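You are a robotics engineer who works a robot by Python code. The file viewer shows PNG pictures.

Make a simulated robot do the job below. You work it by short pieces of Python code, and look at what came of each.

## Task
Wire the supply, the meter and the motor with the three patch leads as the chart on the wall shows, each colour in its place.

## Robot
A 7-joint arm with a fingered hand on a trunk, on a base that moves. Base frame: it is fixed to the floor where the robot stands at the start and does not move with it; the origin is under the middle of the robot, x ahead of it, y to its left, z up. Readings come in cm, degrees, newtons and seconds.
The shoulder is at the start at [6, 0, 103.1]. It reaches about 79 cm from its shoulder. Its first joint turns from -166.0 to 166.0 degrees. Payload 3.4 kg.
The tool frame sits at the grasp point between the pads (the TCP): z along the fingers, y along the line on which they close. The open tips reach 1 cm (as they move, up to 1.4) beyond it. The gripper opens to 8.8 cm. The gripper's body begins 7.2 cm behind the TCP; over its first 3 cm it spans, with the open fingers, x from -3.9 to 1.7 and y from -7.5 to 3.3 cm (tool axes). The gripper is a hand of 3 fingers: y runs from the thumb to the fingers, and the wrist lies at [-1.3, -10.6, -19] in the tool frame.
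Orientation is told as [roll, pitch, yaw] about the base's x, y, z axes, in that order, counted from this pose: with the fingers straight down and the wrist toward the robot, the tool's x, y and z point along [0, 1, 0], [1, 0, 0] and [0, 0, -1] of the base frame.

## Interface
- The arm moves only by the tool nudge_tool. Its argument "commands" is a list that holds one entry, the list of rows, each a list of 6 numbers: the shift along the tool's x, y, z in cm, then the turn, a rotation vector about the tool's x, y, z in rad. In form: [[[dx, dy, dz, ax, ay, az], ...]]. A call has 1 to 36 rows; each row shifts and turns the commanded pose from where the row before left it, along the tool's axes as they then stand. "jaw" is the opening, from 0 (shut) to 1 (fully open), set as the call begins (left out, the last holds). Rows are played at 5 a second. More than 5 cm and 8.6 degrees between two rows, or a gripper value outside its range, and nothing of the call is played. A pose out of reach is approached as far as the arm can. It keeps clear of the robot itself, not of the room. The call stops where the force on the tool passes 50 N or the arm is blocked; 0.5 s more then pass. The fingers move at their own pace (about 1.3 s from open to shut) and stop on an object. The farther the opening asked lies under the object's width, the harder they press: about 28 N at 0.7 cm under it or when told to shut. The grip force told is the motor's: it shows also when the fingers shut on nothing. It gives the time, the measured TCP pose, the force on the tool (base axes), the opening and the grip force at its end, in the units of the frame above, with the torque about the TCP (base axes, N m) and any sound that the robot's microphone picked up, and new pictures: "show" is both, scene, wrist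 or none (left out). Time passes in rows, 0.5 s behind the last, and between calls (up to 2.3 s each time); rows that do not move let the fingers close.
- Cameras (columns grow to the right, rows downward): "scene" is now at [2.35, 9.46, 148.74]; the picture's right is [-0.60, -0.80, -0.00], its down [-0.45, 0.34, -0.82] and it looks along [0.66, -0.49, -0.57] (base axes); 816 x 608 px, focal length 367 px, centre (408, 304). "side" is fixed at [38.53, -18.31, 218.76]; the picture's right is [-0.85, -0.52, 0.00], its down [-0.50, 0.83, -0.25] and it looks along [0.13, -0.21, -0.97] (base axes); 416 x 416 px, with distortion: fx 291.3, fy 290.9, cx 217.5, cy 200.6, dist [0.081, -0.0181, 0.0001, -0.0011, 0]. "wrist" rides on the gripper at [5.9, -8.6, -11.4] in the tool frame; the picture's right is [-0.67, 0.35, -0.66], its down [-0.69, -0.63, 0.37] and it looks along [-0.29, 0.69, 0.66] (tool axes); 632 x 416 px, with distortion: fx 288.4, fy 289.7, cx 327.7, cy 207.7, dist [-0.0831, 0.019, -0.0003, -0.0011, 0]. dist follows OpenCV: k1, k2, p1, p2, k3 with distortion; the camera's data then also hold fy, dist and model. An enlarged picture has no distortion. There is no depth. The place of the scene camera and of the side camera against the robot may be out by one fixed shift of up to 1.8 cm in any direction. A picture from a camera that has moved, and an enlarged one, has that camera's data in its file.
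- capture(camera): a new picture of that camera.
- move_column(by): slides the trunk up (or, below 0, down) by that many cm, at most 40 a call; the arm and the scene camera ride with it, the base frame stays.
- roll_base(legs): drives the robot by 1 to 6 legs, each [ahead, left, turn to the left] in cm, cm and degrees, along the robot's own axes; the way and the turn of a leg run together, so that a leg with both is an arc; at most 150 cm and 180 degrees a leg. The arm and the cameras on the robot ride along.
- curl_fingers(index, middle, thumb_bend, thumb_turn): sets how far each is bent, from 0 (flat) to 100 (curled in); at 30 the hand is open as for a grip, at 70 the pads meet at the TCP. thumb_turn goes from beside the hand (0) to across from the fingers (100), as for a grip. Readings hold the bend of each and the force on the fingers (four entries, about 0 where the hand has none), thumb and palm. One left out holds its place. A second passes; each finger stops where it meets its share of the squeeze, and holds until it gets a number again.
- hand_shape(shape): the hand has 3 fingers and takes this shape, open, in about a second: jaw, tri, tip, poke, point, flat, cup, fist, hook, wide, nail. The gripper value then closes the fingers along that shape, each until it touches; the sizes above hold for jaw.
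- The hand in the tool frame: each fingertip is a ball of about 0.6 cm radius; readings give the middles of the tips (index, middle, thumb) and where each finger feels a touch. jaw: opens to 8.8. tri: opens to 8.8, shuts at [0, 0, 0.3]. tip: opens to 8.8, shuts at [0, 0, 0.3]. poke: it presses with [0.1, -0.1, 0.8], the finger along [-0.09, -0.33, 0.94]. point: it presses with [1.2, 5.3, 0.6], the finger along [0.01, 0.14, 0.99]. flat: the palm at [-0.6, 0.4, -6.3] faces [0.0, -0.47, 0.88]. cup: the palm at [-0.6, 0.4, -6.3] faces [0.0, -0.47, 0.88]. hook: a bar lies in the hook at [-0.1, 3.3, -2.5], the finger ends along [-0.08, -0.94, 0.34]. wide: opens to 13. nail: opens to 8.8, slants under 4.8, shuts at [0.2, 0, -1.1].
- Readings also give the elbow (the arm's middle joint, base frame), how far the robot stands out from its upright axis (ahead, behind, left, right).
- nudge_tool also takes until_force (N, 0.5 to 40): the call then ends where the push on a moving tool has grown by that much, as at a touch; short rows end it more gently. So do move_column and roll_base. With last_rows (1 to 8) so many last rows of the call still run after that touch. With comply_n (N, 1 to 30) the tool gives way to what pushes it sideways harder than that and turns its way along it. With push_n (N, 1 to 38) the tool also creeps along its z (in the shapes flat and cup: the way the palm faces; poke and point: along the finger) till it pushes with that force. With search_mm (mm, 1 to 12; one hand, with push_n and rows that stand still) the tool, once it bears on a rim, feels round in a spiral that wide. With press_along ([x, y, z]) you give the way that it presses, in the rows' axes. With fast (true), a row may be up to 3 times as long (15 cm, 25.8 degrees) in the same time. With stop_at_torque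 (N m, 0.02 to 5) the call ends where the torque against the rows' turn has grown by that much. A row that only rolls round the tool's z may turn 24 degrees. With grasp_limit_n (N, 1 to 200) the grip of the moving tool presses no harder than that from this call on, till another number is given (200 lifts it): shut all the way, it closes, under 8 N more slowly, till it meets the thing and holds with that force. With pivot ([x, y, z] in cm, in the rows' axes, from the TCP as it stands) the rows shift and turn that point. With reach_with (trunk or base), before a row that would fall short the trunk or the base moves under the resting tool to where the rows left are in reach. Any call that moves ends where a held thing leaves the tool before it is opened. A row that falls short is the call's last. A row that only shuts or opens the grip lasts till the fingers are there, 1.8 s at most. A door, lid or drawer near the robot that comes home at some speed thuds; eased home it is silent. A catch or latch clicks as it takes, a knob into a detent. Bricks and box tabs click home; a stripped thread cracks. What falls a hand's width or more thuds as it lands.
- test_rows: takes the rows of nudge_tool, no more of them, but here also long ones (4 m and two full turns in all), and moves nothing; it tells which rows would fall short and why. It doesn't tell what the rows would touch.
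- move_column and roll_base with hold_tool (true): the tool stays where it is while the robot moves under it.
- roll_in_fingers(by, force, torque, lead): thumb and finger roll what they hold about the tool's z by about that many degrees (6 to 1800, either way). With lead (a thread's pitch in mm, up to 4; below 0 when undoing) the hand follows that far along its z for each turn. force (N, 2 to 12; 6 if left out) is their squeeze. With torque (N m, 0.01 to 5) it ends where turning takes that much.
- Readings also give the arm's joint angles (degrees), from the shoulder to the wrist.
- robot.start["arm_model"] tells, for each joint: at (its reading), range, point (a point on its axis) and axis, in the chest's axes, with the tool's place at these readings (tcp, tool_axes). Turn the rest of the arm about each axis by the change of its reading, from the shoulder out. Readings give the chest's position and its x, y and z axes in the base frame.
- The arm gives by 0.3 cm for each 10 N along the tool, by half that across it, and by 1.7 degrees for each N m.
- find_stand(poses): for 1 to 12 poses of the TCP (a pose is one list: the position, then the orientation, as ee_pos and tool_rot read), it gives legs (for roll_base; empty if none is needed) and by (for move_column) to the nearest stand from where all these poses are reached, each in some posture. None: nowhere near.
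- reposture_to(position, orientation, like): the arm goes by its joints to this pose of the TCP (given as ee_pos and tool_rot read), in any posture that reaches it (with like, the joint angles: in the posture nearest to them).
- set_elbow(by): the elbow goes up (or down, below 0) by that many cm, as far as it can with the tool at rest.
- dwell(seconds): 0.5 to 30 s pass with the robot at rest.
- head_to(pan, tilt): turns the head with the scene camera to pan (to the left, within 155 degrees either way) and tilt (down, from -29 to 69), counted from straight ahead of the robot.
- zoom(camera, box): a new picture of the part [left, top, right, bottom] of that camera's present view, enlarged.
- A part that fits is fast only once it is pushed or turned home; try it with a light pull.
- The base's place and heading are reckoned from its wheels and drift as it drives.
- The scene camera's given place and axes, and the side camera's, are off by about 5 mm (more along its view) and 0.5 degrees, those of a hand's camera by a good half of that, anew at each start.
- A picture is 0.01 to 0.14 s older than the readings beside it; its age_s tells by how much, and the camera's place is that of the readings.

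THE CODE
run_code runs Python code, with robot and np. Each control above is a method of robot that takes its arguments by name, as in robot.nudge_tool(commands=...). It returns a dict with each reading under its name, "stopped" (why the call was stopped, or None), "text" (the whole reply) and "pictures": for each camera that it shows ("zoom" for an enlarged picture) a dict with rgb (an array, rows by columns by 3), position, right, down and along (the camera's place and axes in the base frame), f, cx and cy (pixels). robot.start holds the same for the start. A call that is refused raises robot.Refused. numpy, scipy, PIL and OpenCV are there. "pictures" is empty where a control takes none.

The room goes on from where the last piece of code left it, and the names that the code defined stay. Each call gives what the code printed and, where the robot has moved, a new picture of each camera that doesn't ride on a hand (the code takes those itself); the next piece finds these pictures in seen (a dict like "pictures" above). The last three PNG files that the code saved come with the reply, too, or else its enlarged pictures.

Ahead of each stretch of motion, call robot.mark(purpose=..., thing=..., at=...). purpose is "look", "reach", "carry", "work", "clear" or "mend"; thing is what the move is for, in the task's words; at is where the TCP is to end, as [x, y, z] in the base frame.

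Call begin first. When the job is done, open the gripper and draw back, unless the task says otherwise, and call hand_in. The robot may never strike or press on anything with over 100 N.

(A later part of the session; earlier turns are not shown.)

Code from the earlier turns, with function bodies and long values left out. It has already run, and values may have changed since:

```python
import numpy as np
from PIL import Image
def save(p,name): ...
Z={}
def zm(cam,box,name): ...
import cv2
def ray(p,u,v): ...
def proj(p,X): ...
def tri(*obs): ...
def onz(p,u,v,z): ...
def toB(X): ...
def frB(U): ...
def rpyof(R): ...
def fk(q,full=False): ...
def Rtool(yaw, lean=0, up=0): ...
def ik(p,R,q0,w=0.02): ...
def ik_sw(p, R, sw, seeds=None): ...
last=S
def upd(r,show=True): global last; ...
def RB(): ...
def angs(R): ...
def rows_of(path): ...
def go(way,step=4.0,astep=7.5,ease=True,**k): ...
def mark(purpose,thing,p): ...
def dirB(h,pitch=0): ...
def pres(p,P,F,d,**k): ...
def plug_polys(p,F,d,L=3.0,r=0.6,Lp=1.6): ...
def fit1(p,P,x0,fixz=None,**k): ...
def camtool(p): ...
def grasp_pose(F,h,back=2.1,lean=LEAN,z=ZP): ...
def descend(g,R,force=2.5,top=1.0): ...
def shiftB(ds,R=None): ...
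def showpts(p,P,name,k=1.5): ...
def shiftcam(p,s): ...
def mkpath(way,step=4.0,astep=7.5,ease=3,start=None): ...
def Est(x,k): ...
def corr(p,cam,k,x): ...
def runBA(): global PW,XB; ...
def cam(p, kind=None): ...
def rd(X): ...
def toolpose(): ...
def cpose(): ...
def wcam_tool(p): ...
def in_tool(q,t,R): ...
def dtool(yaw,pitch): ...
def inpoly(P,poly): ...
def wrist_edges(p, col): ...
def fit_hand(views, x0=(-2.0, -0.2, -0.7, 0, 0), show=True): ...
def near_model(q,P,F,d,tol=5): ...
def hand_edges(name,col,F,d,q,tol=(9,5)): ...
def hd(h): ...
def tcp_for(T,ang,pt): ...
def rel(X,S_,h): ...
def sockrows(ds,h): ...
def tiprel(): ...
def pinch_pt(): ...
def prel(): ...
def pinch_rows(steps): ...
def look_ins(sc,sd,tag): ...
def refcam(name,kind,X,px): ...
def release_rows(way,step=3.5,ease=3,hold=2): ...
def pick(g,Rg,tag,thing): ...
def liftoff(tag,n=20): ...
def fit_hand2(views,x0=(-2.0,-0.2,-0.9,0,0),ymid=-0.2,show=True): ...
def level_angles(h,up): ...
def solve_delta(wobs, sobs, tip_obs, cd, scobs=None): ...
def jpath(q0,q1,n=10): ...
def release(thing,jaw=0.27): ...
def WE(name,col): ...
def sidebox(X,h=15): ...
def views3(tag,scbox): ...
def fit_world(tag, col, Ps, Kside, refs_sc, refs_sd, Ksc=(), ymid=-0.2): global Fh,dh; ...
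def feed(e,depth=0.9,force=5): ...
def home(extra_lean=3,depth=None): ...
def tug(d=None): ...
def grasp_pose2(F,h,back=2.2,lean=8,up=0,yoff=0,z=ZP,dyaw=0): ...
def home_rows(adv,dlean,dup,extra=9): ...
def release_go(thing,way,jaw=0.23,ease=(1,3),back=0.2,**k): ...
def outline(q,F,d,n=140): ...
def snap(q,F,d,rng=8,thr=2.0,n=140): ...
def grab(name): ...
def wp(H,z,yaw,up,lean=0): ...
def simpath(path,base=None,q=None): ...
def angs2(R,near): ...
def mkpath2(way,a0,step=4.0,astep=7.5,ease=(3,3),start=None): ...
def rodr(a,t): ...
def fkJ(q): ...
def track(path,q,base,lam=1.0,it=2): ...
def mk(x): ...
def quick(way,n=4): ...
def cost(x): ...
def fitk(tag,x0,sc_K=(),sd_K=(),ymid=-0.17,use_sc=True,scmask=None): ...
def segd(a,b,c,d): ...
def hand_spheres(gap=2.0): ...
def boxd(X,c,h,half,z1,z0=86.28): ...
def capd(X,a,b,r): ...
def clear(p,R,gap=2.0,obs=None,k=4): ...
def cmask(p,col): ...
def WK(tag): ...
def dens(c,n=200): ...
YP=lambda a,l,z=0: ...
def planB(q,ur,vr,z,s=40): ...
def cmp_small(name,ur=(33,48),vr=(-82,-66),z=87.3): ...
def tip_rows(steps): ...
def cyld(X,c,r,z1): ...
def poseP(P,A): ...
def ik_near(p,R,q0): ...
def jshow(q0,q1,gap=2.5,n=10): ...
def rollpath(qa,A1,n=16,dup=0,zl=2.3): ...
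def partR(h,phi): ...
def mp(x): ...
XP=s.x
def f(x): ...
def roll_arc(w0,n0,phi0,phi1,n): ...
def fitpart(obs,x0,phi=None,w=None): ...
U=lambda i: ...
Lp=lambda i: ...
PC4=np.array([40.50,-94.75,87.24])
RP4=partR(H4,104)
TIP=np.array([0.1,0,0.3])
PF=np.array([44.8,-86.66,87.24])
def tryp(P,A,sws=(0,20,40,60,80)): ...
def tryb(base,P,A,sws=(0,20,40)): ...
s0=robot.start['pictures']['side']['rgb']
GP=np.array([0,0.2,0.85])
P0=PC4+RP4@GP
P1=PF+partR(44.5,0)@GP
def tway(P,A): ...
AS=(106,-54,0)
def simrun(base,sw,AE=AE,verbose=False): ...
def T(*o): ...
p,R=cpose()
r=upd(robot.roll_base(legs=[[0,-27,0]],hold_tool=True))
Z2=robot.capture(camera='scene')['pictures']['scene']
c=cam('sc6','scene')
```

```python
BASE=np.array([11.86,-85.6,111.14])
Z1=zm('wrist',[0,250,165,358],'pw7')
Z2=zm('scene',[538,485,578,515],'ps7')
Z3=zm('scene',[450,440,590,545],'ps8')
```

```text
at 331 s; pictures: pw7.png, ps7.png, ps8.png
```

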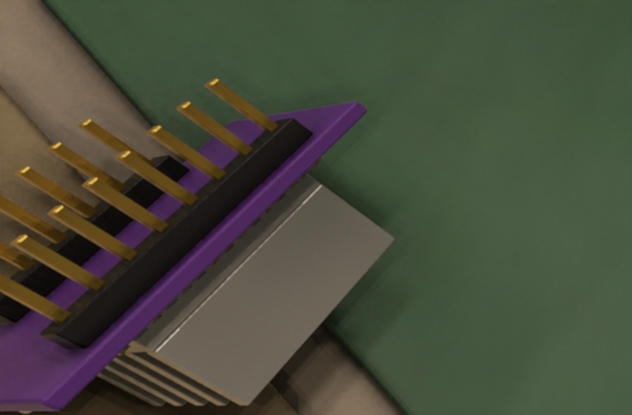

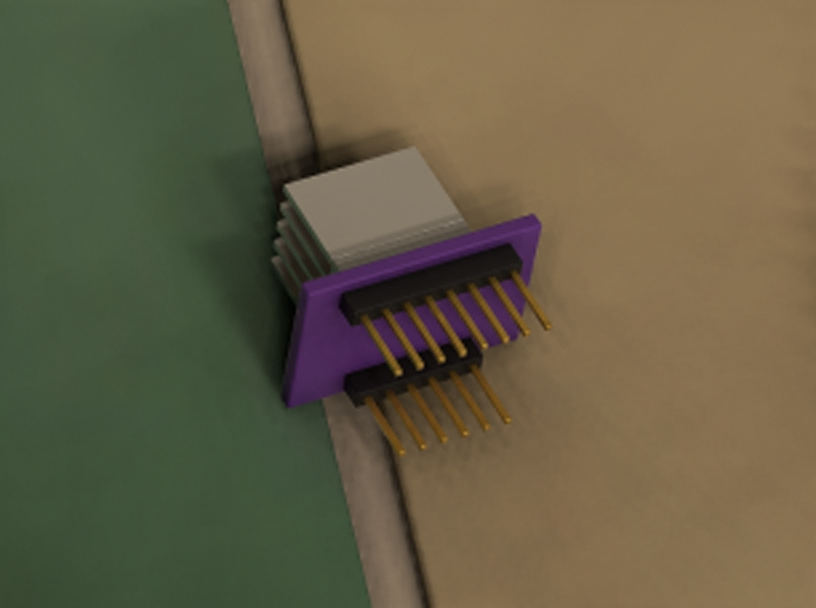

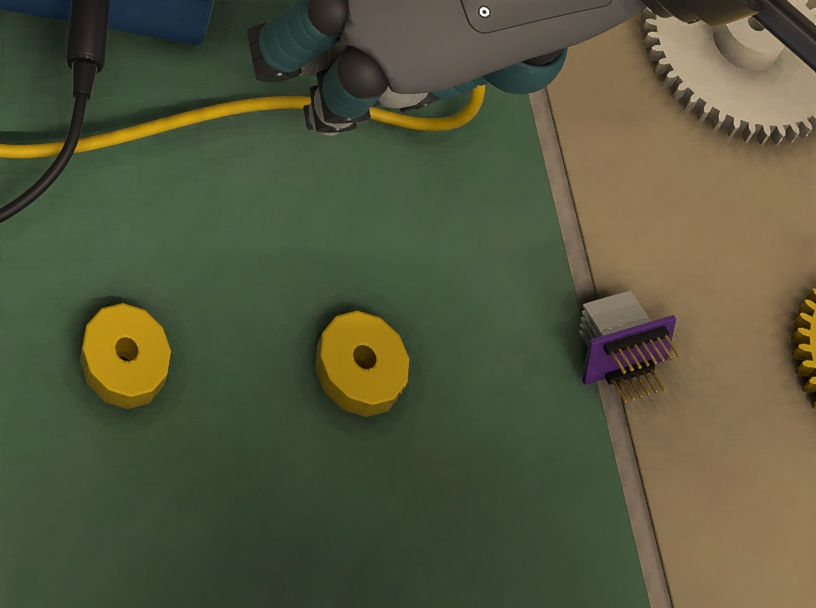

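```python
ow=('pw7','wrist',{U(1):(212,83),U(2):(185,106),U(3):(156,130),U(4):(125,155),U(5):(91,182),U(6):(57,210),U(7):(21,240),Lp(1):(87,123),Lp(2):(57,147),Lp(3):(25,171),'hUL':(394,239),'hUR':(244,404),'URu':(46,404),'ULu':(356,101)})
os_=('ps7','scene',{'hUL':(285,186),'hUR':(414,148),'ULu':(306,290),'URu':(541,222),'LLu':(288,407),U(1):(398,373),U(8):(547,326),Lp(1):(402,451),Lp(6):(507,420)})
x,r=fitpart([ow],[41,-94,87.25,14,104]); print(x,r)
x2,r=fitpart([ow,os_],[41,-94,87.25,14,104],w={'scene':.3,'side':.3}); print(x2,r)
c=cam('ps8','scene'); print('nut2',toB(onz(c,365,356,87.6)),'nut1',toB(onz(c,126,348,87.6)))
PC5=x2[:3].copy(); H5=x2[3]; RP5=partR(H5,104); P0=PC5+RP5@GP
AS=(H5+90,-54,0)
q0=np.array(last['joint angles'])
PRE=P0+[0,0,4.5]; R=Rtool(*AS)
for sw in (40,50,60):
    q1=ik_sw(PRE-R@TIP-BASE,R,sw,seeds=[[50,65,sw,85,-20,100,-80]])[0]; print(sw,q1.round(0))
q1=ik_sw(PRE-R@TIP-BASE,R,50,seeds=[[50,65,50,85,-20,100,-80]])[0]
for s in np.linspace(0,1,11):
    a_,B,P=fk(q0+(q1-q0)*s,True); p=a_+BASE; print('  ',p.round(1),angs(B).round(0),'elb',(P[3]+BASE).round(0),'wr',(P[5]+BASE).round(0),'cam',(p+B@[6.4,-9.7,-12.5]).round(0))
way=[(np.array([43.8,-90.0,92.3]),(104,-18,6)),(PRE-R@TIP,AS)]
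path=mkpath(way,step=3,astep=7.5); simpath(path)
print(robot.test_rows(commands=[rows_of(path)])['text'])
```

```text
[ 40.544 -94.861  87.192  15.971 104.189] [ 0.01  0.   -0.    0.   -0.01  0.   -0.01  0.01  0.01  0.01  0.    0.01 -0.    0.   -0.   -0.   -0.   -0.01  0.   -0.01 -0.   -0.02  0.03  0.01 -0.02 -0.02  0.01  0.03
  0.  ]
[ 40.542 -94.858  87.178  15.97  104.242] [ 0.01  0.   -0.    0.   -0.01  0.   -0.01  0.01  0.01  0.    0.    0.01 -0.    0.   -0.   -0.   -0.01 -0.02 -0.   -0.01 -0.01 -0.02  0.03  0.   -0.02 -0.03  0.    0.03
 -0.01 -0.01 -0.   -0.01  0.01 -0.   -0.01 -0.01 -0.   -0.02 -0.01 -0.02 -0.01 -0.01 -0.01 -0.01 -0.01 -0.01  0.  ]
nut2 [ 39.996 -86.879  87.6  ] nut1 [ 40.05  -79.838  87.6  ]
40 [ 52.  64.  44.  89. -19. 102. -83.]
50 [ 57.  70.  53.  89. -25. 105. -77.]
60 [ 62.  76.  61.  89. -31. 108. -71.]
   [ 46.  -85.9  91.6] [103.  10.  12.] elb [  26. -102.  130.] wr [  47. -100.  108.] cam [ 41. -99. 101.]
   [ 45.4 -85.8  91.9] [104.   5.  15.] elb [  26. -103.  129.] wr [  49. -100.  108.] cam [  41. -100.  101.]
   [ 44.8 -86.   92. ] [105.  -1.  16.] elb [  27. -103.  128.] wr [  50. -101.  107.] cam [  42. -100.  101.]
   [ 44.2 -86.4  92.1] [105.  -7.  17.] elb [  28. -104.  127.] wr [  52. -101.  107.] cam [  43. -100.  102.]
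   [ 43.6 -87.2  92.2] [105. -13.  17.] elb [  29. -104.  126.] wr [  53. -101.  106.] cam [  44. -101.  102.]
   [ 43.1 -88.1  92.1] [105. -20.  16.] elb [  30. -105.  125.] wr [  54. -101.  106.] cam [  45. -101.  103.]
   [ 42.6 -89.2  92.1] [105. -27.  14.] elb [  31. -105.  124.] wr [  56. -101.  105.] cam [  46. -102.  103.]
   [ 42.3 -90.5  92. ] [105. -34.  12.] elb [  31. -105.  122.] wr [  57. -101.  105.] cam [  47. -102.  104.]
   [ 42.  -91.8  91.9] [105. -40.   9.] elb [  32. -105.  121.] wr [  58. -100.  104.] cam [  48. -102.  104.]
   [ 41.8 -93.2  91.8] [105. -47.   5.] elb [  33. -105.  120.] wr [  59. -100.  103.] cam [  49. -102.  104.]
   [ 41.7 -94.5  91.8] [106. -54.  -0.] elb [  34. -105.  118.] wr [  60. -100.  102.] cam [  50. -102.  104.]
[ 45.6 -86.5  91.4] [103.   8.  12.] [  72.   38.   49.  123.   17.   57. -141.] 2.0 0.0 elb [  26. -102.  130.] wr [  48. -101.  108.]
[ 45.3 -87.2  91.7] [103.   3.  10.] [  69.   37.   47.  121.   15.   61. -136.] 5.0 0.0 elb [  27. -101.  131.] wr [  49. -101.  108.]
[ 44.8 -88.1  92. ] [104.  -4.   9.] [  64.   37.   44.  117.   11.   66. -129.] 7.0 0.0 elb [  28. -100.  131.] wr [  50. -101.  109.]
[ 44.3 -89.1  92.2] [104. -11.   7.] [  60.   38.   41.  114.    8.   71. -123.] 6.0 0.0 elb [  29. -100.  130.] wr [  52. -100.  109.]
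[ 43.8 -90.   92.3] [104. -18.   6.] [  55.   40.   39.  110.    4.   75. -117.] 6.0 0.0 elb [  30. -100.  129.] wr [  54. -100.  109.]
[ 43.3 -91.   92.3] [104. -25.   5.] [  51.   42.   36.  106.    1.   80. -112.] 5.0 0.0 elb [  32. -100.  129.] wr [  55. -100.  108.]
[ 42.9 -91.9  92.3] [105. -33.   3.] [  48.   45.   33.  102.   -1.   85. -107.] 5.0 0.0 elb [ 33. -99. 127.] wr [  57. -100.  107.]
[ 42.5 -92.8  92.2] [105. -40.   2.] [  44.   48.   31.   98.   -4.   90. -102.] 5.0 0.0 elb [ 35. -99. 126.] wr [  58. -100.  106.]
[ 42.1 -93.7  92. ] [105. -47.   1.] [ 41.  52.  28.  94.  -5.  95. -98.] 5.0 0.0 elb [ 36. -99. 125.] wr [  59. -100.  104.]
[ 41.8 -94.2  91.9] [106. -52.   0.] [ 40.  55.  26.  91.  -7.  98. -96.] 3.0 0.0 elb [ 37. -99. 124.] wr [  60. -100.  103.]
[ 41.7 -94.5  91.8] [106. -54.  -0.] [ 39.  56.  25.  89.  -7. 100. -95.] 2.0 0.0 elb [ 37. -99. 123.] wr [  60. -100.  102.]
every row is in reach
fingertips at the last pose, as now bent (base frame): [[5.8, -103.1, 91.8], [9.7, -103.8, 93.5], [8.6, -103.6, 94.2]]
at 331 s; pictures: scene, side
```

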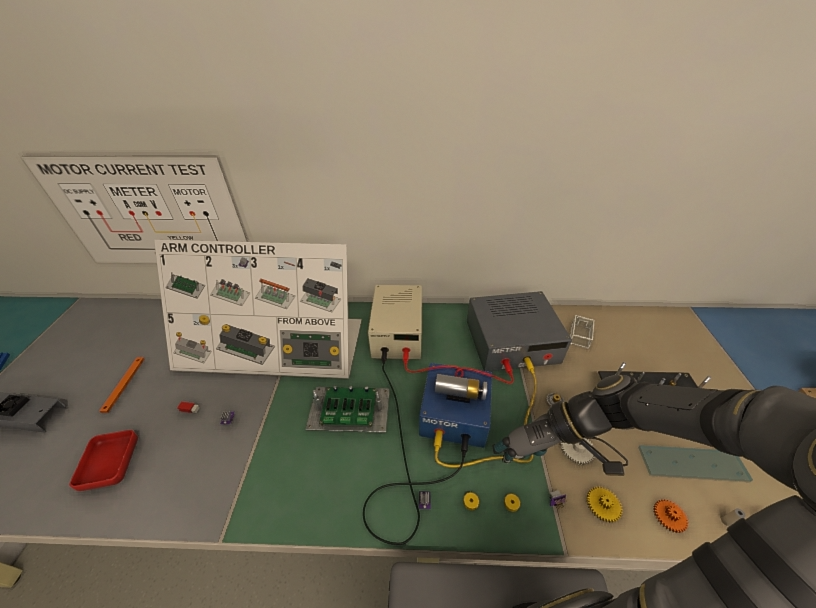

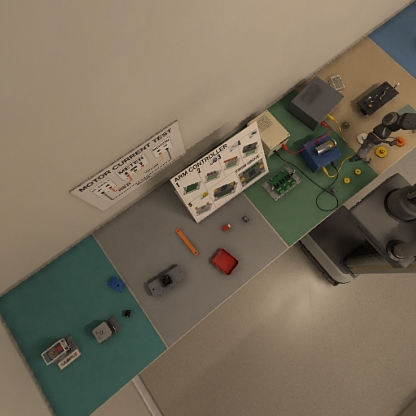

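```python
PF=np.array([44.85,-86.78,87.19]); ZB=86.22
mark('mend','tipped driver board',P0-R@TIP)
r=upd(robot.reposture_to(position=[float(x) for x in frB(PRE-R@TIP)],orientation=[float(x) for x in rpyof(RB()@Rtool(*AS))],like=[float(x) for x in q1]))
if r['stopped'] is None:
    r=upd(robot.hand_shape(shape='tip')); print(r['text'])
w=robot.capture(camera='wrist')['pictures']['wrist']; save(w,'w0.png'); Z['w8']=w
print(proj(cam('w8','wrist'),frB(PC5)))
Z2=zm('scene',[520,420,680,540],'ps9')
Z3=zm('side',[335,115,405,185],'pd9')
```

```text
t 332.5 stop None | B [ 41.653 -94.498  91.83 ] xaxis [-0.567 -0.161  0.808] zaxis [-0.778 -0.218 -0.589] | F(B) [ 0.924 -0.191 -0.3  ] gap 0.0 gf 0.1
   q [55.4, 67.9, 50.9, 89.1, -22.9, 104.4, -78.1] elb [  33.908 -104.603  118.86 ] chest [ 11.855 -85.743 110.81 ] -0.2673674697920738
t 333.4 stop None | B [ 41.653 -94.498  91.84 ] xaxis [-0.566 -0.16   0.809] zaxis [-0.778 -0.22  -0.588] | F(B) [-0.021  0.632  0.5  ] gap 7.96 gf 0.0
   q [55.4, 67.8, 50.8, 89.2, -22.9, 104.3, -78.2] elb [  33.942 -104.868  118.86 ] chest [ 11.858 -85.752 110.81 ] -0.2673674697920738
t: 333.4
ee_pos: [6.28, -103.08, 91.84]
tool_rot: [54.0, 0.0, 85.5]
force: [0.2, 0.6, 0.5]
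wrist_torque: [-0.01, 0.02, -0.02]
finger_gap: 7.96
grasp_force: 0.0
shape: tip
bend: [35.0, 93.0, 33.0, 99.0]
finger forces: [0.0, 0.0, 0.1, 0.1, 0.0, 0.0]
fingertips: [[-0.06, 4.33, 0.33], [-0.67, -0.38, -3.82], [0.0, -4.78, 0.2]]
joint angles: [55.4, 67.8, 50.8, 89.2, -22.9, 104.3, -78.2]
elbow: [-4.55, -110.13, 118.86]
trunk travel left (down, up): [-58.2, 0.8]
robot x, y, heading: [-18.82, -84.46, -20.2]
stands out: [53.7, 27.6, 26.4, 27.7]
chest position: [-18.63, -84.54, 110.81]
chest axes: [[0.9362, -0.3513, 0.0001], [0.3513, 0.9362, -0.0001], [-0.0001, 0.0001, 1.0]]
head pan, tilt: [1.9, 42.1]
[313.418 306.549]
at 334 s; pictures: scene, side, w0.png, ps9.png, pd9.png
```

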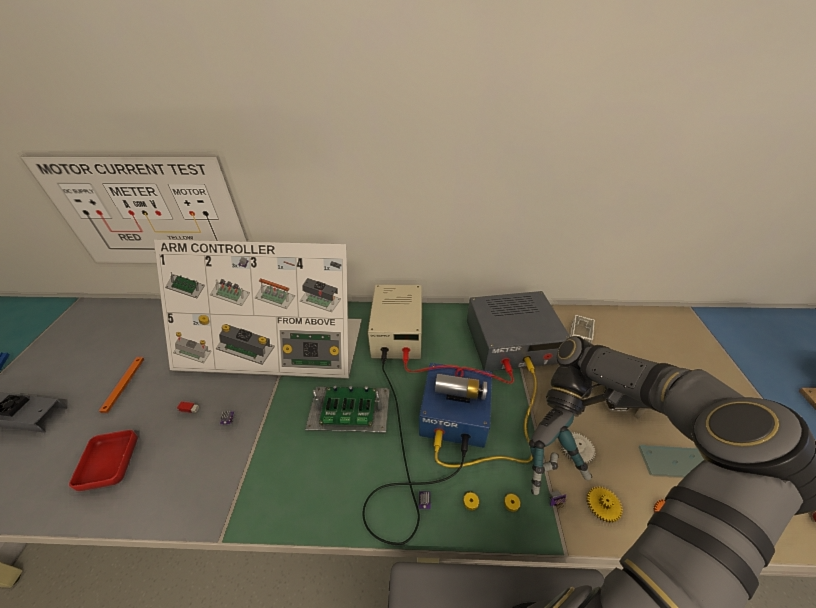

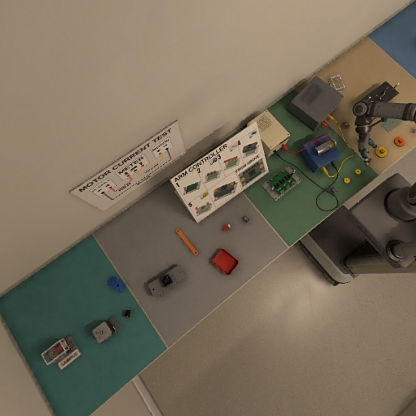

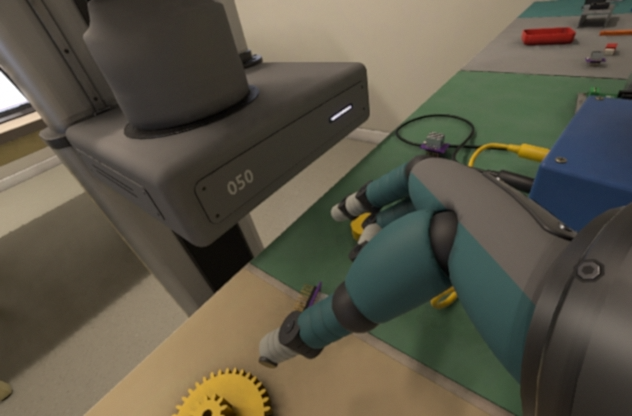

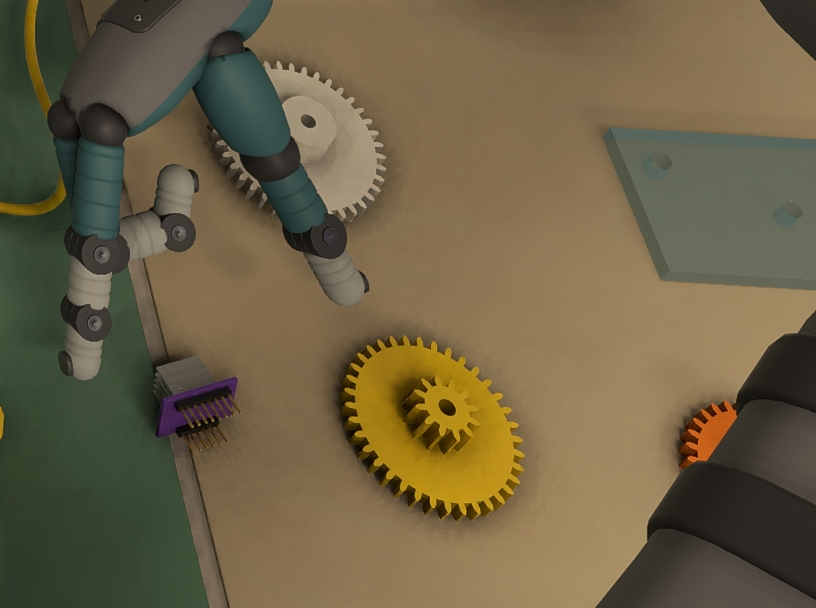

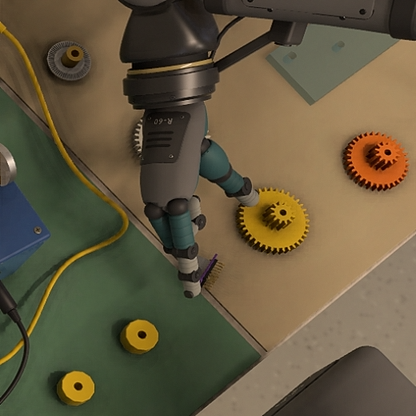

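```python
TIP=np.array([-0.03,-0.08,0.3])
AE=(133,43,0)
P1=PF+partR(44.5,0)@GP
way=[tway(P0,AS),tway(P0+[0,0,2.5],(106,-50,0)),tway((P0+P1)/2+[0,0,4],((AE[0]+106)/2,-5,0)),tway(P1+[0,0,2],(AE[0],AE[1]-3,0)),tway(P1,AE)]
path=mkpath(way,step=3,astep=7); print(len(path)); simpath(path)
t=robot.test_rows(commands=[rows_of(path)])['text']; print(t)
# middle finger joints in the tool frame
p,R=cpose(); c=cam('ps9','scene')
def onx(uv,x):
    o,d=ray(c,*uv); o=R.T@(toB(o)-p); d=R.T@toB(d); return (o+d*(x-o[0])/d[0]).round(2)
print('idx DIP',onx((93,323),0.55),'idx PIP',onx((101,255),0.7),'mid DIP',onx((178,233),-0.1),'th IP',onx((329,236),0.7),'idx tip',onx((82,362),-0.06),'th tip',onx((345,286),0),'mid tip',onx((177,181),-0.67))
```

```text
20
[ 41.7 -94.5  90.8] [106. -54.   0.] [ 55.  69.  50.  89. -24. 103. -79.] 2.0 0.0 elb [  34. -105.  118.] wr [  60. -100.  101.]
[ 41.6 -94.5  88.9] [106. -54.   0.] [ 54.  72.  48.  87. -26. 102. -80.] 3.0 0.0 elb [  35. -105.  117.] wr [  60. -100.   99.]
[ 41.6 -94.5  88.8] [106. -52.  -0.] [ 55.  71.  49.  89. -26. 101. -80.] 1.0 0.0 elb [  35. -105.  117.] wr [  60. -100.   99.]
[ 41.6 -94.4  90.3] [106. -46.  -0.] [ 60.  67.  53.  94. -26.  97. -83.] 5.0 0.0 elb [  33. -106.  120.] wr [  59. -100.  103.]
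[ 41.7 -94.   90.9] [108. -39.  -0.] [ 64.  64.  56.  99. -26.  93. -86.] 5.0 0.0 elb [  31. -106.  121.] wr [  57. -100.  105.]
[ 41.9 -93.5  91.3] [110. -33.  -0.] [ 67.  62.  60. 103. -27.  90. -89.] 4.0 0.0 elb [  30. -106.  122.] wr [  56. -100.  107.]
[ 42.2 -92.8  91.6] [112. -26.  -0.] [ 71.  60.  63. 107. -28.  86. -93.] 4.0 0.0 elb [  29. -107.  123.] wr [ 55. -99. 108.]
[ 42.4 -92.2  91.7] [114. -20.  -0.] [ 74.  59.  67. 111. -28.  82. -96.] 4.0 0.0 elb [  27. -107.  123.] wr [ 54. -99. 109.]
[ 42.7 -91.5  91.9] [117. -14.  -0.] [  78.   59.   70.  114.  -29.   79. -100.] 4.0 0.0 elb [  26. -107.  124.] wr [ 53. -98. 110.]
[ 42.9 -90.9  91.9] [119.  -7.  -0.] [  82.   60.   73.  118.  -30.   76. -104.] 4.0 0.0 elb [  24. -108.  124.] wr [ 51. -98. 111.]
[ 43.1 -90.3  91.9] [121.  -1.  -0.] [  86.   61.   76.  121.  -31.   73. -109.] 4.0 0.0 elb [  23. -108.  123.] wr [ 50. -99. 111.]
[ 43.4 -89.7  91.8] [123.   6.  -0.] [  90.   63.   78.  123.  -32.   71. -113.] 5.0 0.0 elb [  21. -109.  122.] wr [ 49. -99. 111.]
[ 43.7 -89.1  91.7] [125.  12.  -0.] [  93.   66.   80.  125.  -33.   69. -118.] 5.0 0.0 elb [  20. -110.  121.] wr [ 48. -99. 111.]
[ 43.9 -88.4  91.6] [128.  18.  -0.] [  96.   69.   80.  127.  -34.   67. -123.] 5.0 0.0 elb [  19. -110.  120.] wr [  47. -100.  110.]
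[ 44.2 -87.8  91.3] [130.  25.  -0.] [  98.   73.   80.  128.  -35.   66. -129.] 6.0 0.0 elb [  18. -111.  118.] wr [  46. -100.  109.]
[ 44.4 -87.3  91. ] [132.  31.  -0.] [ 101.   77.   79.  129.  -36.   65. -135.] 6.0 0.0 elb [  17. -111.  117.] wr [  45. -101.  108.]
[ 44.5 -87.   90.5] [133.  38.  -0.] [ 103.   81.   77.  129.  -37.   64. -142.] 7.0 0.0 elb [  15. -111.  114.] wr [  44. -102.  106.]
[ 44.5 -87.   89.2] [133.  42.  -0.] [ 105.   84.   75.  129.  -39.   63. -146.] 4.0 0.0 elb [  14. -112.  113.] wr [  43. -103.  104.]
[ 44.5 -87.   88.2] [133.  43.  -0.] [ 105.   86.   73.  128.  -40.   63. -148.] 2.0 0.0 elb [  14. -112.  112.] wr [  43. -103.  103.]
every row is in reach
fingertips at the last pose, as now bent (base frame): [[9.8, -92.6, 88.1], [9.7, -98.2, 91.5], [13.5, -101.4, 88.1]]
idx DIP [ 0.55  4.36 -0.98] idx PIP [ 0.7   3.58 -2.92] mid DIP [-0.1   0.41 -2.68] th IP [ 0.7  -4.35 -1.61] idx tip [-0.06  4.8   0.27] th tip [ 0.   -4.81  0.23] mid tip [-0.67 -0.32 -4.07]
at 334 s; pictures: scene, side
```

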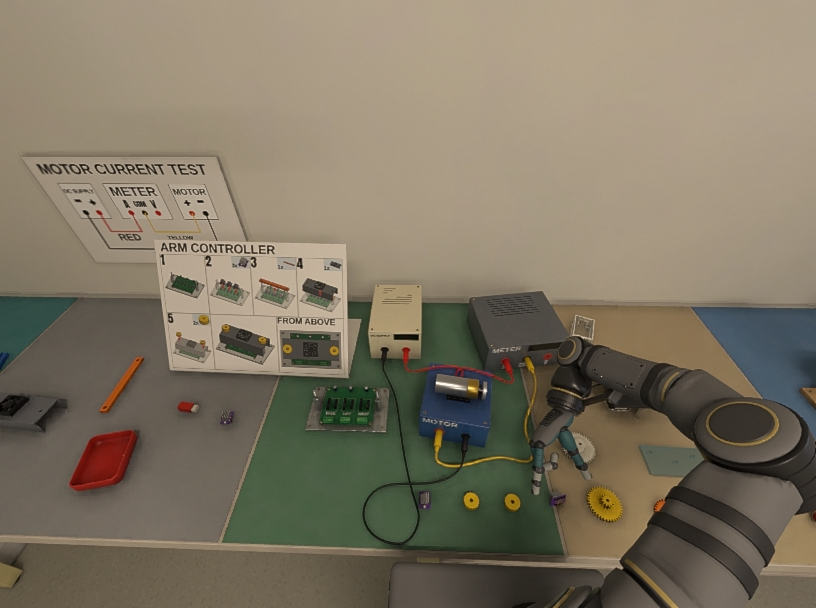

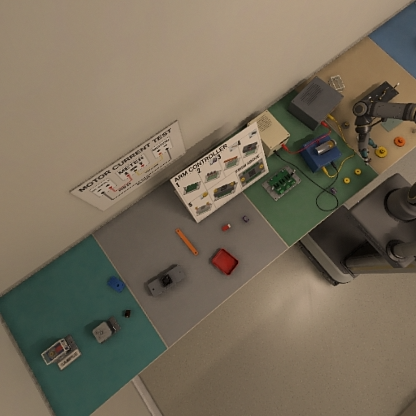

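```python
mark('mend','tipped driver board',tway(P0,AS)[0])
r=go([tway(P0+[0,0,1.5],AS)],step=0.7,ease=2,jaw=0.33,until_force=4)
print(r['fingertips'],r['finger_gap'])
p,R=cpose()
for t in r['fingertips']: print((RP5.T@(p+R@np.array(t)-PC5)).round(2))
Z1=zm('wrist',[265,210,385,310],'pw10')
Z2=zm('scene',[528,465,594,514],'ps10')
Z3=zm('side',[352,140,382,170],'pd10')
```

```text
t 335.5 stop None | B [ 41.545 -94.378  88.87 ] xaxis [-0.566 -0.164  0.808] zaxis [-0.775 -0.228 -0.589] | F(B) [ 0.281  0.104 -0.3  ] gap 2.85 gf 0.2
   q [53.5, 71.6, 48.4, 87.3, -25.2, 102.2, -79.5] elb [  34.656 -104.636  116.89 ] chest [ 11.858 -85.752 110.81 ] -0.2673674697920738
   rows 6 target [ 41.576 -94.479  88.867] ang [106.301 -53.9    -0.1  ]
[[0.07, 2.0, 0.4], [-0.67, -0.31, -3.91], [-0.02, -2.11, 0.14]] 2.85
[2.15 1.59 0.3 ]
[-0.14  4.42  3.64]
[-1.96  1.74  0.56]
at 336 s; pictures: scene, side, pw10.png, ps10.png, pd10.png
```

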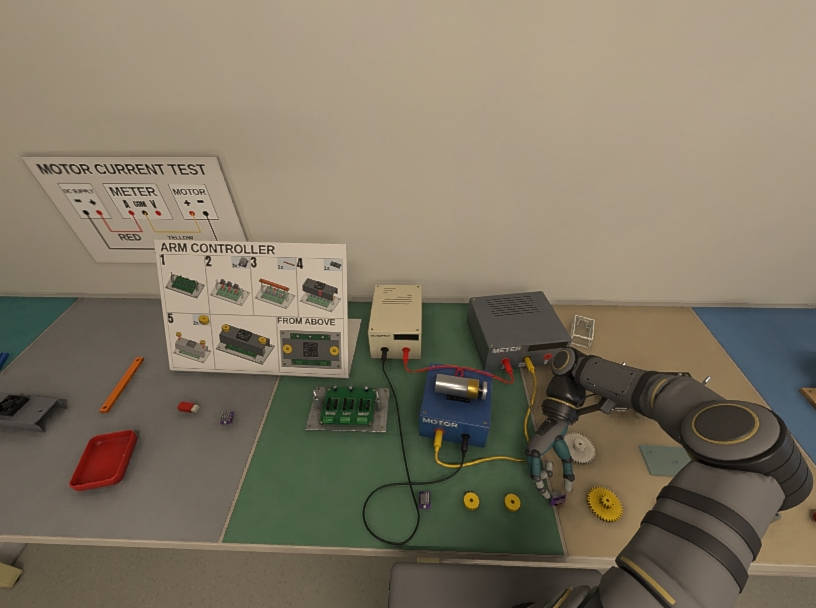

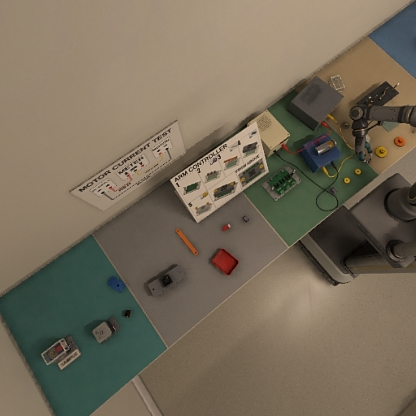

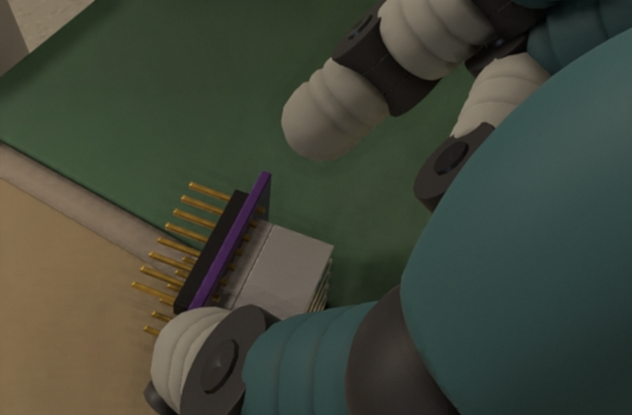

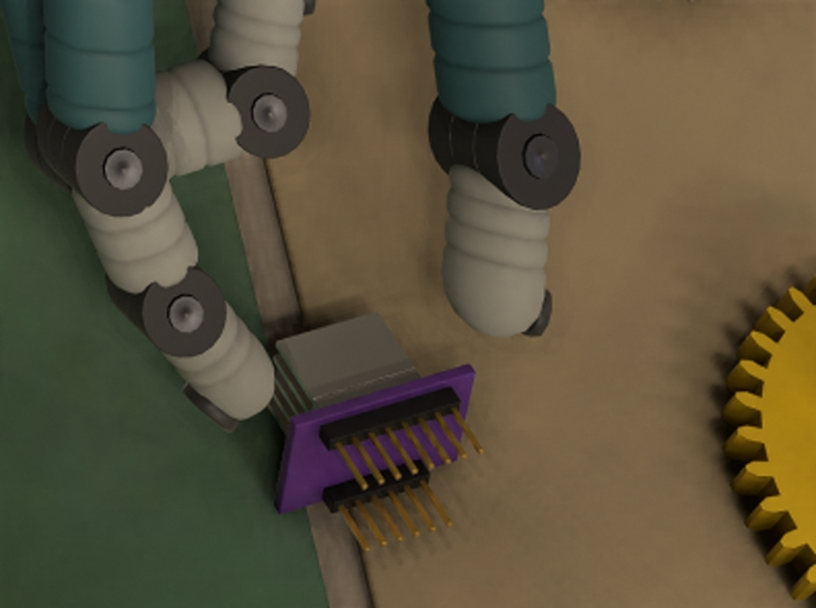

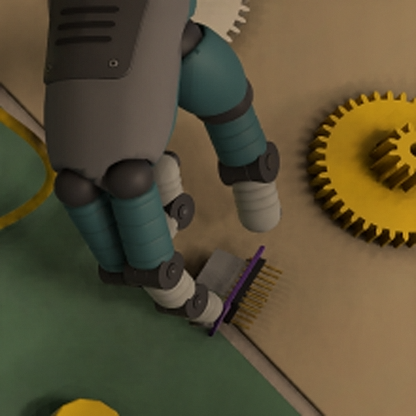

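```python
ow=('pw10','wrist',{U(1):(191,185),U(2):(183,198),U(3):(175,211),U(4):(167,225),U(5):(159,239),U(6):(151,254),U(7):(142,269),U(8):(134,284),'hUL':(334,245),'ULu':(264,171),'ULt':(272,174)})
os_=('ps10','scene',{'hUL':(277,343),'hUR':(373,313),'ULu':(293,425),'URu':(476,372),'LLu':(280,511),U(1):(364,487),U(8):(481,451),Lp(1):(367,548),Lp(6):(449,525)})
x,r=fitpart([ow],[41,-94,87.25,14,104],phi=104); print(x,r)
x2,r=fitpart([ow,os_],[41,-94,87.25,14,104],phi=104,w={'scene':.5,'side':.3}); print(x2,r)
x3,r=fitpart([os_],[41,-94,87.25,14,104],phi=104); print(x3,r)
c=cam('ps10','scene'); p,R=cpose()
for t in last['fingertips']: print(proj(c,frB(p+R@np.array(t))),proj(cam('pw10','wrist'),frB(p+R@np.array(t))))
```

```text
[ 40.383 -94.886  87.239  16.058 104.   ] [ 0.   -0.01  0.01 -0.    0.01  0.    0.01  0.    0.    0.01 -0.    0.    0.   -0.   -0.01  0.    0.    0.01 -0.01 -0.   -0.02 -0.01  0.  ]
[ 40.438 -94.89   87.287  16.454 104.   ] [ 0.02 -0.02  0.03 -0.01  0.03 -0.    0.03 -0.    0.03  0.    0.02 -0.    0.03 -0.    0.02  0.    0.04 -0.01  0.01 -0.01  0.   -0.02  0.02  0.02  0.06  0.01  0.06  0.03
  0.02  0.01  0.04  0.03  0.04  0.02  0.03  0.01  0.04  0.03  0.04  0.    0.  ]
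[ 40.399 -94.766  87.472  16.072 104.   ] [-0.03 -0.01  0.07 -0.01  0.04  0.01 -0.03 -0.01 -0.02  0.02 -0.   -0.01 -0.01  0.   -0.01  0.02 -0.01 -0.02  0.  ]
[234.407 386.717] [319.376 118.582]
[268.572   6.082] [552.754 197.219]
[490.468 284.421] [215.482 363.784]
at 336 s; pictures: none, as the robot has not moved
```

```python
PC6=np.array([40.44,-94.90,87.23]); H6=16.1; RP6=partR(H6,104)
TIP=np.array([0.05,-0.05,0.29]); GP=np.array([0,0.25,0.87]); P0=PC6+RP6@GP; AS=(104.5,-54,0)
r=go([tway(P0,AS)],step=0.35,ease=1,until_force=2.5)
p,R=cpose()
for t in r['fingertips']: print((RP6.T@(p+R@np.array(t)-PC6)).round(2))
print(r['finger forces'])
Z1=zm('wrist',[275,205,375,285],'pw11')
Z2=zm('scene',[533,472,587,512],'ps11')
Z3=zm('side',[352,140,382,170],'pd11')
```

```text
t 337.0 stop None | B [ 41.582 -94.535  87.43 ] xaxis [-0.569 -0.146  0.809] zaxis [-0.784 -0.201 -0.588] | F(B) [-0.698  1.021 -0.4  ] gap 2.93 gf 0.0
   q [53.5, 73.5, 47.2, 86.0, -25.3, 100.8, -79.5] elb [  35.01  -105.017  115.89 ] chest [ 11.858 -85.752 110.81 ] -0.2673674697920738
   rows 5 target [ 41.552 -94.535  87.392] ang [104.401 -54.     -0.   ]
[2.14 0.13 0.87]
[-0.34  3.01  4.12]
[-2.07  0.32  0.91]
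[0.0, 0.0, 0.1, 0.0, 0.0, 0.1]
at 337 s; pictures: scene, side, pw11.png, ps11.png, pd11.png
```

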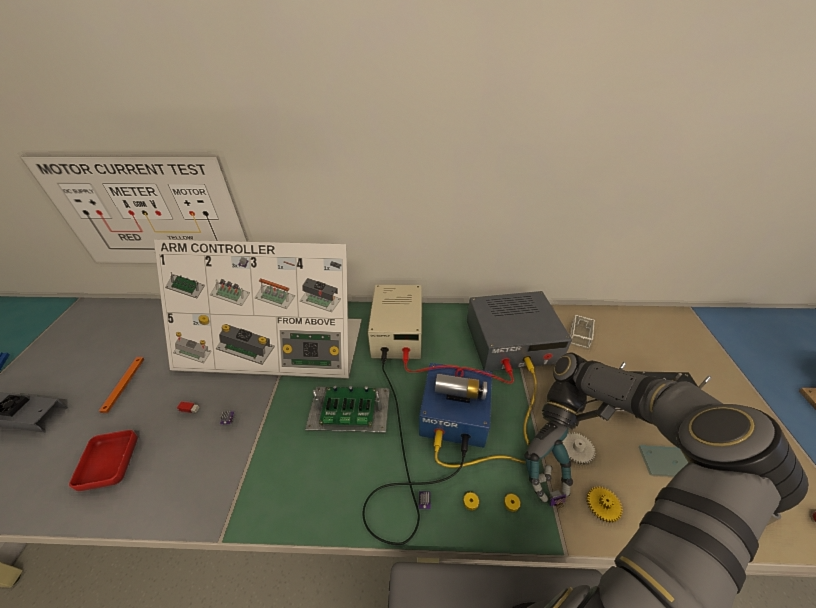

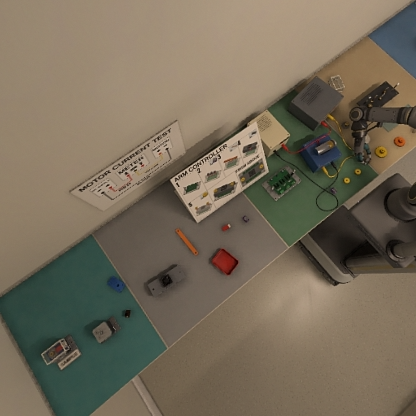

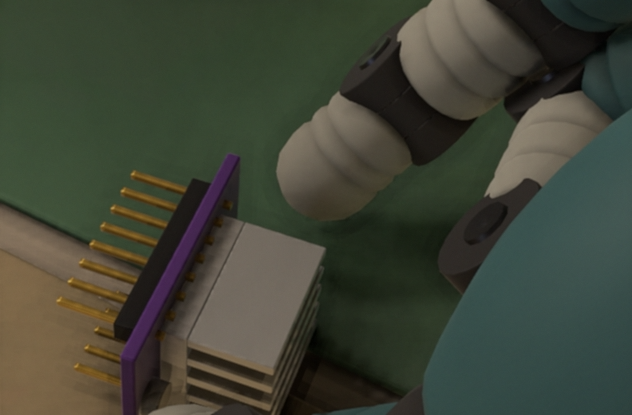

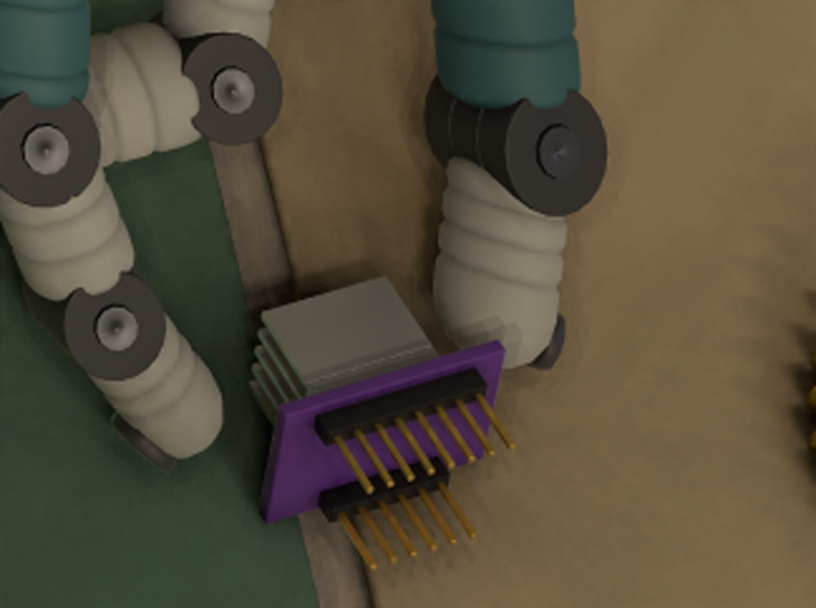

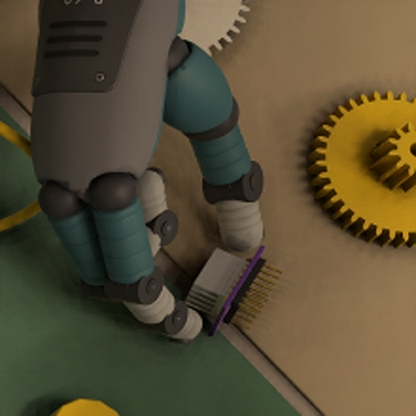

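```python
ow=('pw11','wrist',{U(1):(134,174),U(2):(125,191),U(3):(114,208),U(4):(104,226),U(5):(94,244),U(6):(83,263),U(7):(72,282),U(8):(60,301),'hUL':(326,248),'hUR':(274,370),'ULu':(227,154),'ULt':(240,156),'URu':(120,357),Lp(6):(77,367),Lp(5):(88,348)})
x,r=fitpart([ow],[41,-94,87.25,14,104],phi=104); print(x,r)
Rp=partR(x[3],104); Pc=x[:3]
M=mp(XP)
cw=cam('pw11','wrist'); cs=refcam('ps11','scene',frB(Pc+Rp@np.array(M['hUL'])),(263,314)); cd=refcam('pd11','side',frB(Pc+Rp@np.array(M['URu'])),(268,248))
print(proj(cs,frB(Pc+Rp@np.array(M['hUR']))),proj(cs,frB(Pc+Rp@np.array(M['ULu']))))
X,e=tri((cw,325,172),(cs,179,413)); print('index',Rp.T@(toB(X)-Pc),e)
X,e=tri((cd,240,229),(cs,497,312)); print('thumb',Rp.T@(toB(X)-Pc),e)
p,R=cpose()
for t in last['fingertips']: print((Rp.T@(p+R@np.array(t)-Pc)).round(2))
```

```text
[ 40.426 -94.929  87.259  16.192 104.   ] [-0.    0.   -0.01  0.   -0.    0.   -0.    0.   -0.01  0.   -0.01 -0.   -0.01 -0.   -0.    0.    0.   -0.   -0.01 -0.    0.03 -0.   -0.01  0.01  0.02  0.01  0.01 -0.01
 -0.   -0.01  0.  ]
[387.242 277.134] [288.469 415.497]
index [2.163 0.181 0.784] [0.04, 0.04]
thumb [-2.307 -0.25   1.079] [0.1, 0.1]
[2.17 0.11 0.9 ]
[-0.32  2.99  4.15]
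[-2.05  0.3   0.93]
at 337 s; pictures: none, as the robot has not moved
```

```python
r=upd(robot.nudge_tool(commands=[[[0,0,0,0,0,0]]*2],jaw=0.0,grasp_limit_n=6)); print(r['text'])
Z1=zm('wrist',[275,205,375,285],'pw12')
Z2=zm('scene',[533,472,587,512],'ps12')
```

```text
t 338.6 stop None | B [ 41.585 -94.545  87.44 ] xaxis [-0.571 -0.146  0.808] zaxis [-0.783 -0.2   -0.589] | F(B) [-0.09  0.82  0.4 ] gap 0.95 gf 5.9
   q [53.6, 73.4, 47.2, 86.0, -25.3, 100.7, -79.5] elb [  35.01  -105.017  115.89 ] chest [ 11.858 -85.752 110.81 ] -0.2673674697920738
t: 338.6
ee_pos: [6.2, -103.1, 87.44]
tool_rot: [53.9, 0.0, 84.0]
force: [0.2, 0.8, 0.4]
mean force: [0.1, 0.11, 0.38]
wrist_torque: [-0.04, -0.02, 0.01]
finger_gap: 0.95
grasp_force: 5.9
shape: tip
bend: [65.0, 97.0, 63.0, 100.0]
finger forces: [5.5, 0.0, 0.0, 0.0, 5.4, 0.0]
fingertips: [[0.02, 0.97, 0.37], [-0.7, -0.26, -4.43], [0.12, -1.38, 0.12]]
touch: [[0.0, 0.65, 0.34], -, [0.05, -0.99, 0.28]]
joint angles: [53.6, 73.4, 47.2, 86.0, -25.3, 100.7, -79.5]
elbow: [-3.6, -110.64, 115.89]
joints allow a turn about the tool's z of: [260.0, -30.0]
trunk travel left (down, up): [-58.2, 0.8]
robot x, y, heading: [-18.82, -84.46, -20.2]
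stands out: [53.5, 27.6, 26.4, 27.7]
chest position: [-18.63, -84.54, 110.81]
chest axes: [[0.9362, -0.3513, 0.0002], [0.3513, 0.9362, -0.0001], [-0.0001, 0.0001, 1.0]]
head pan, tilt: [1.9, 42.1]
at 339 s; pictures: scene, side, pw12.png, ps12.png
```

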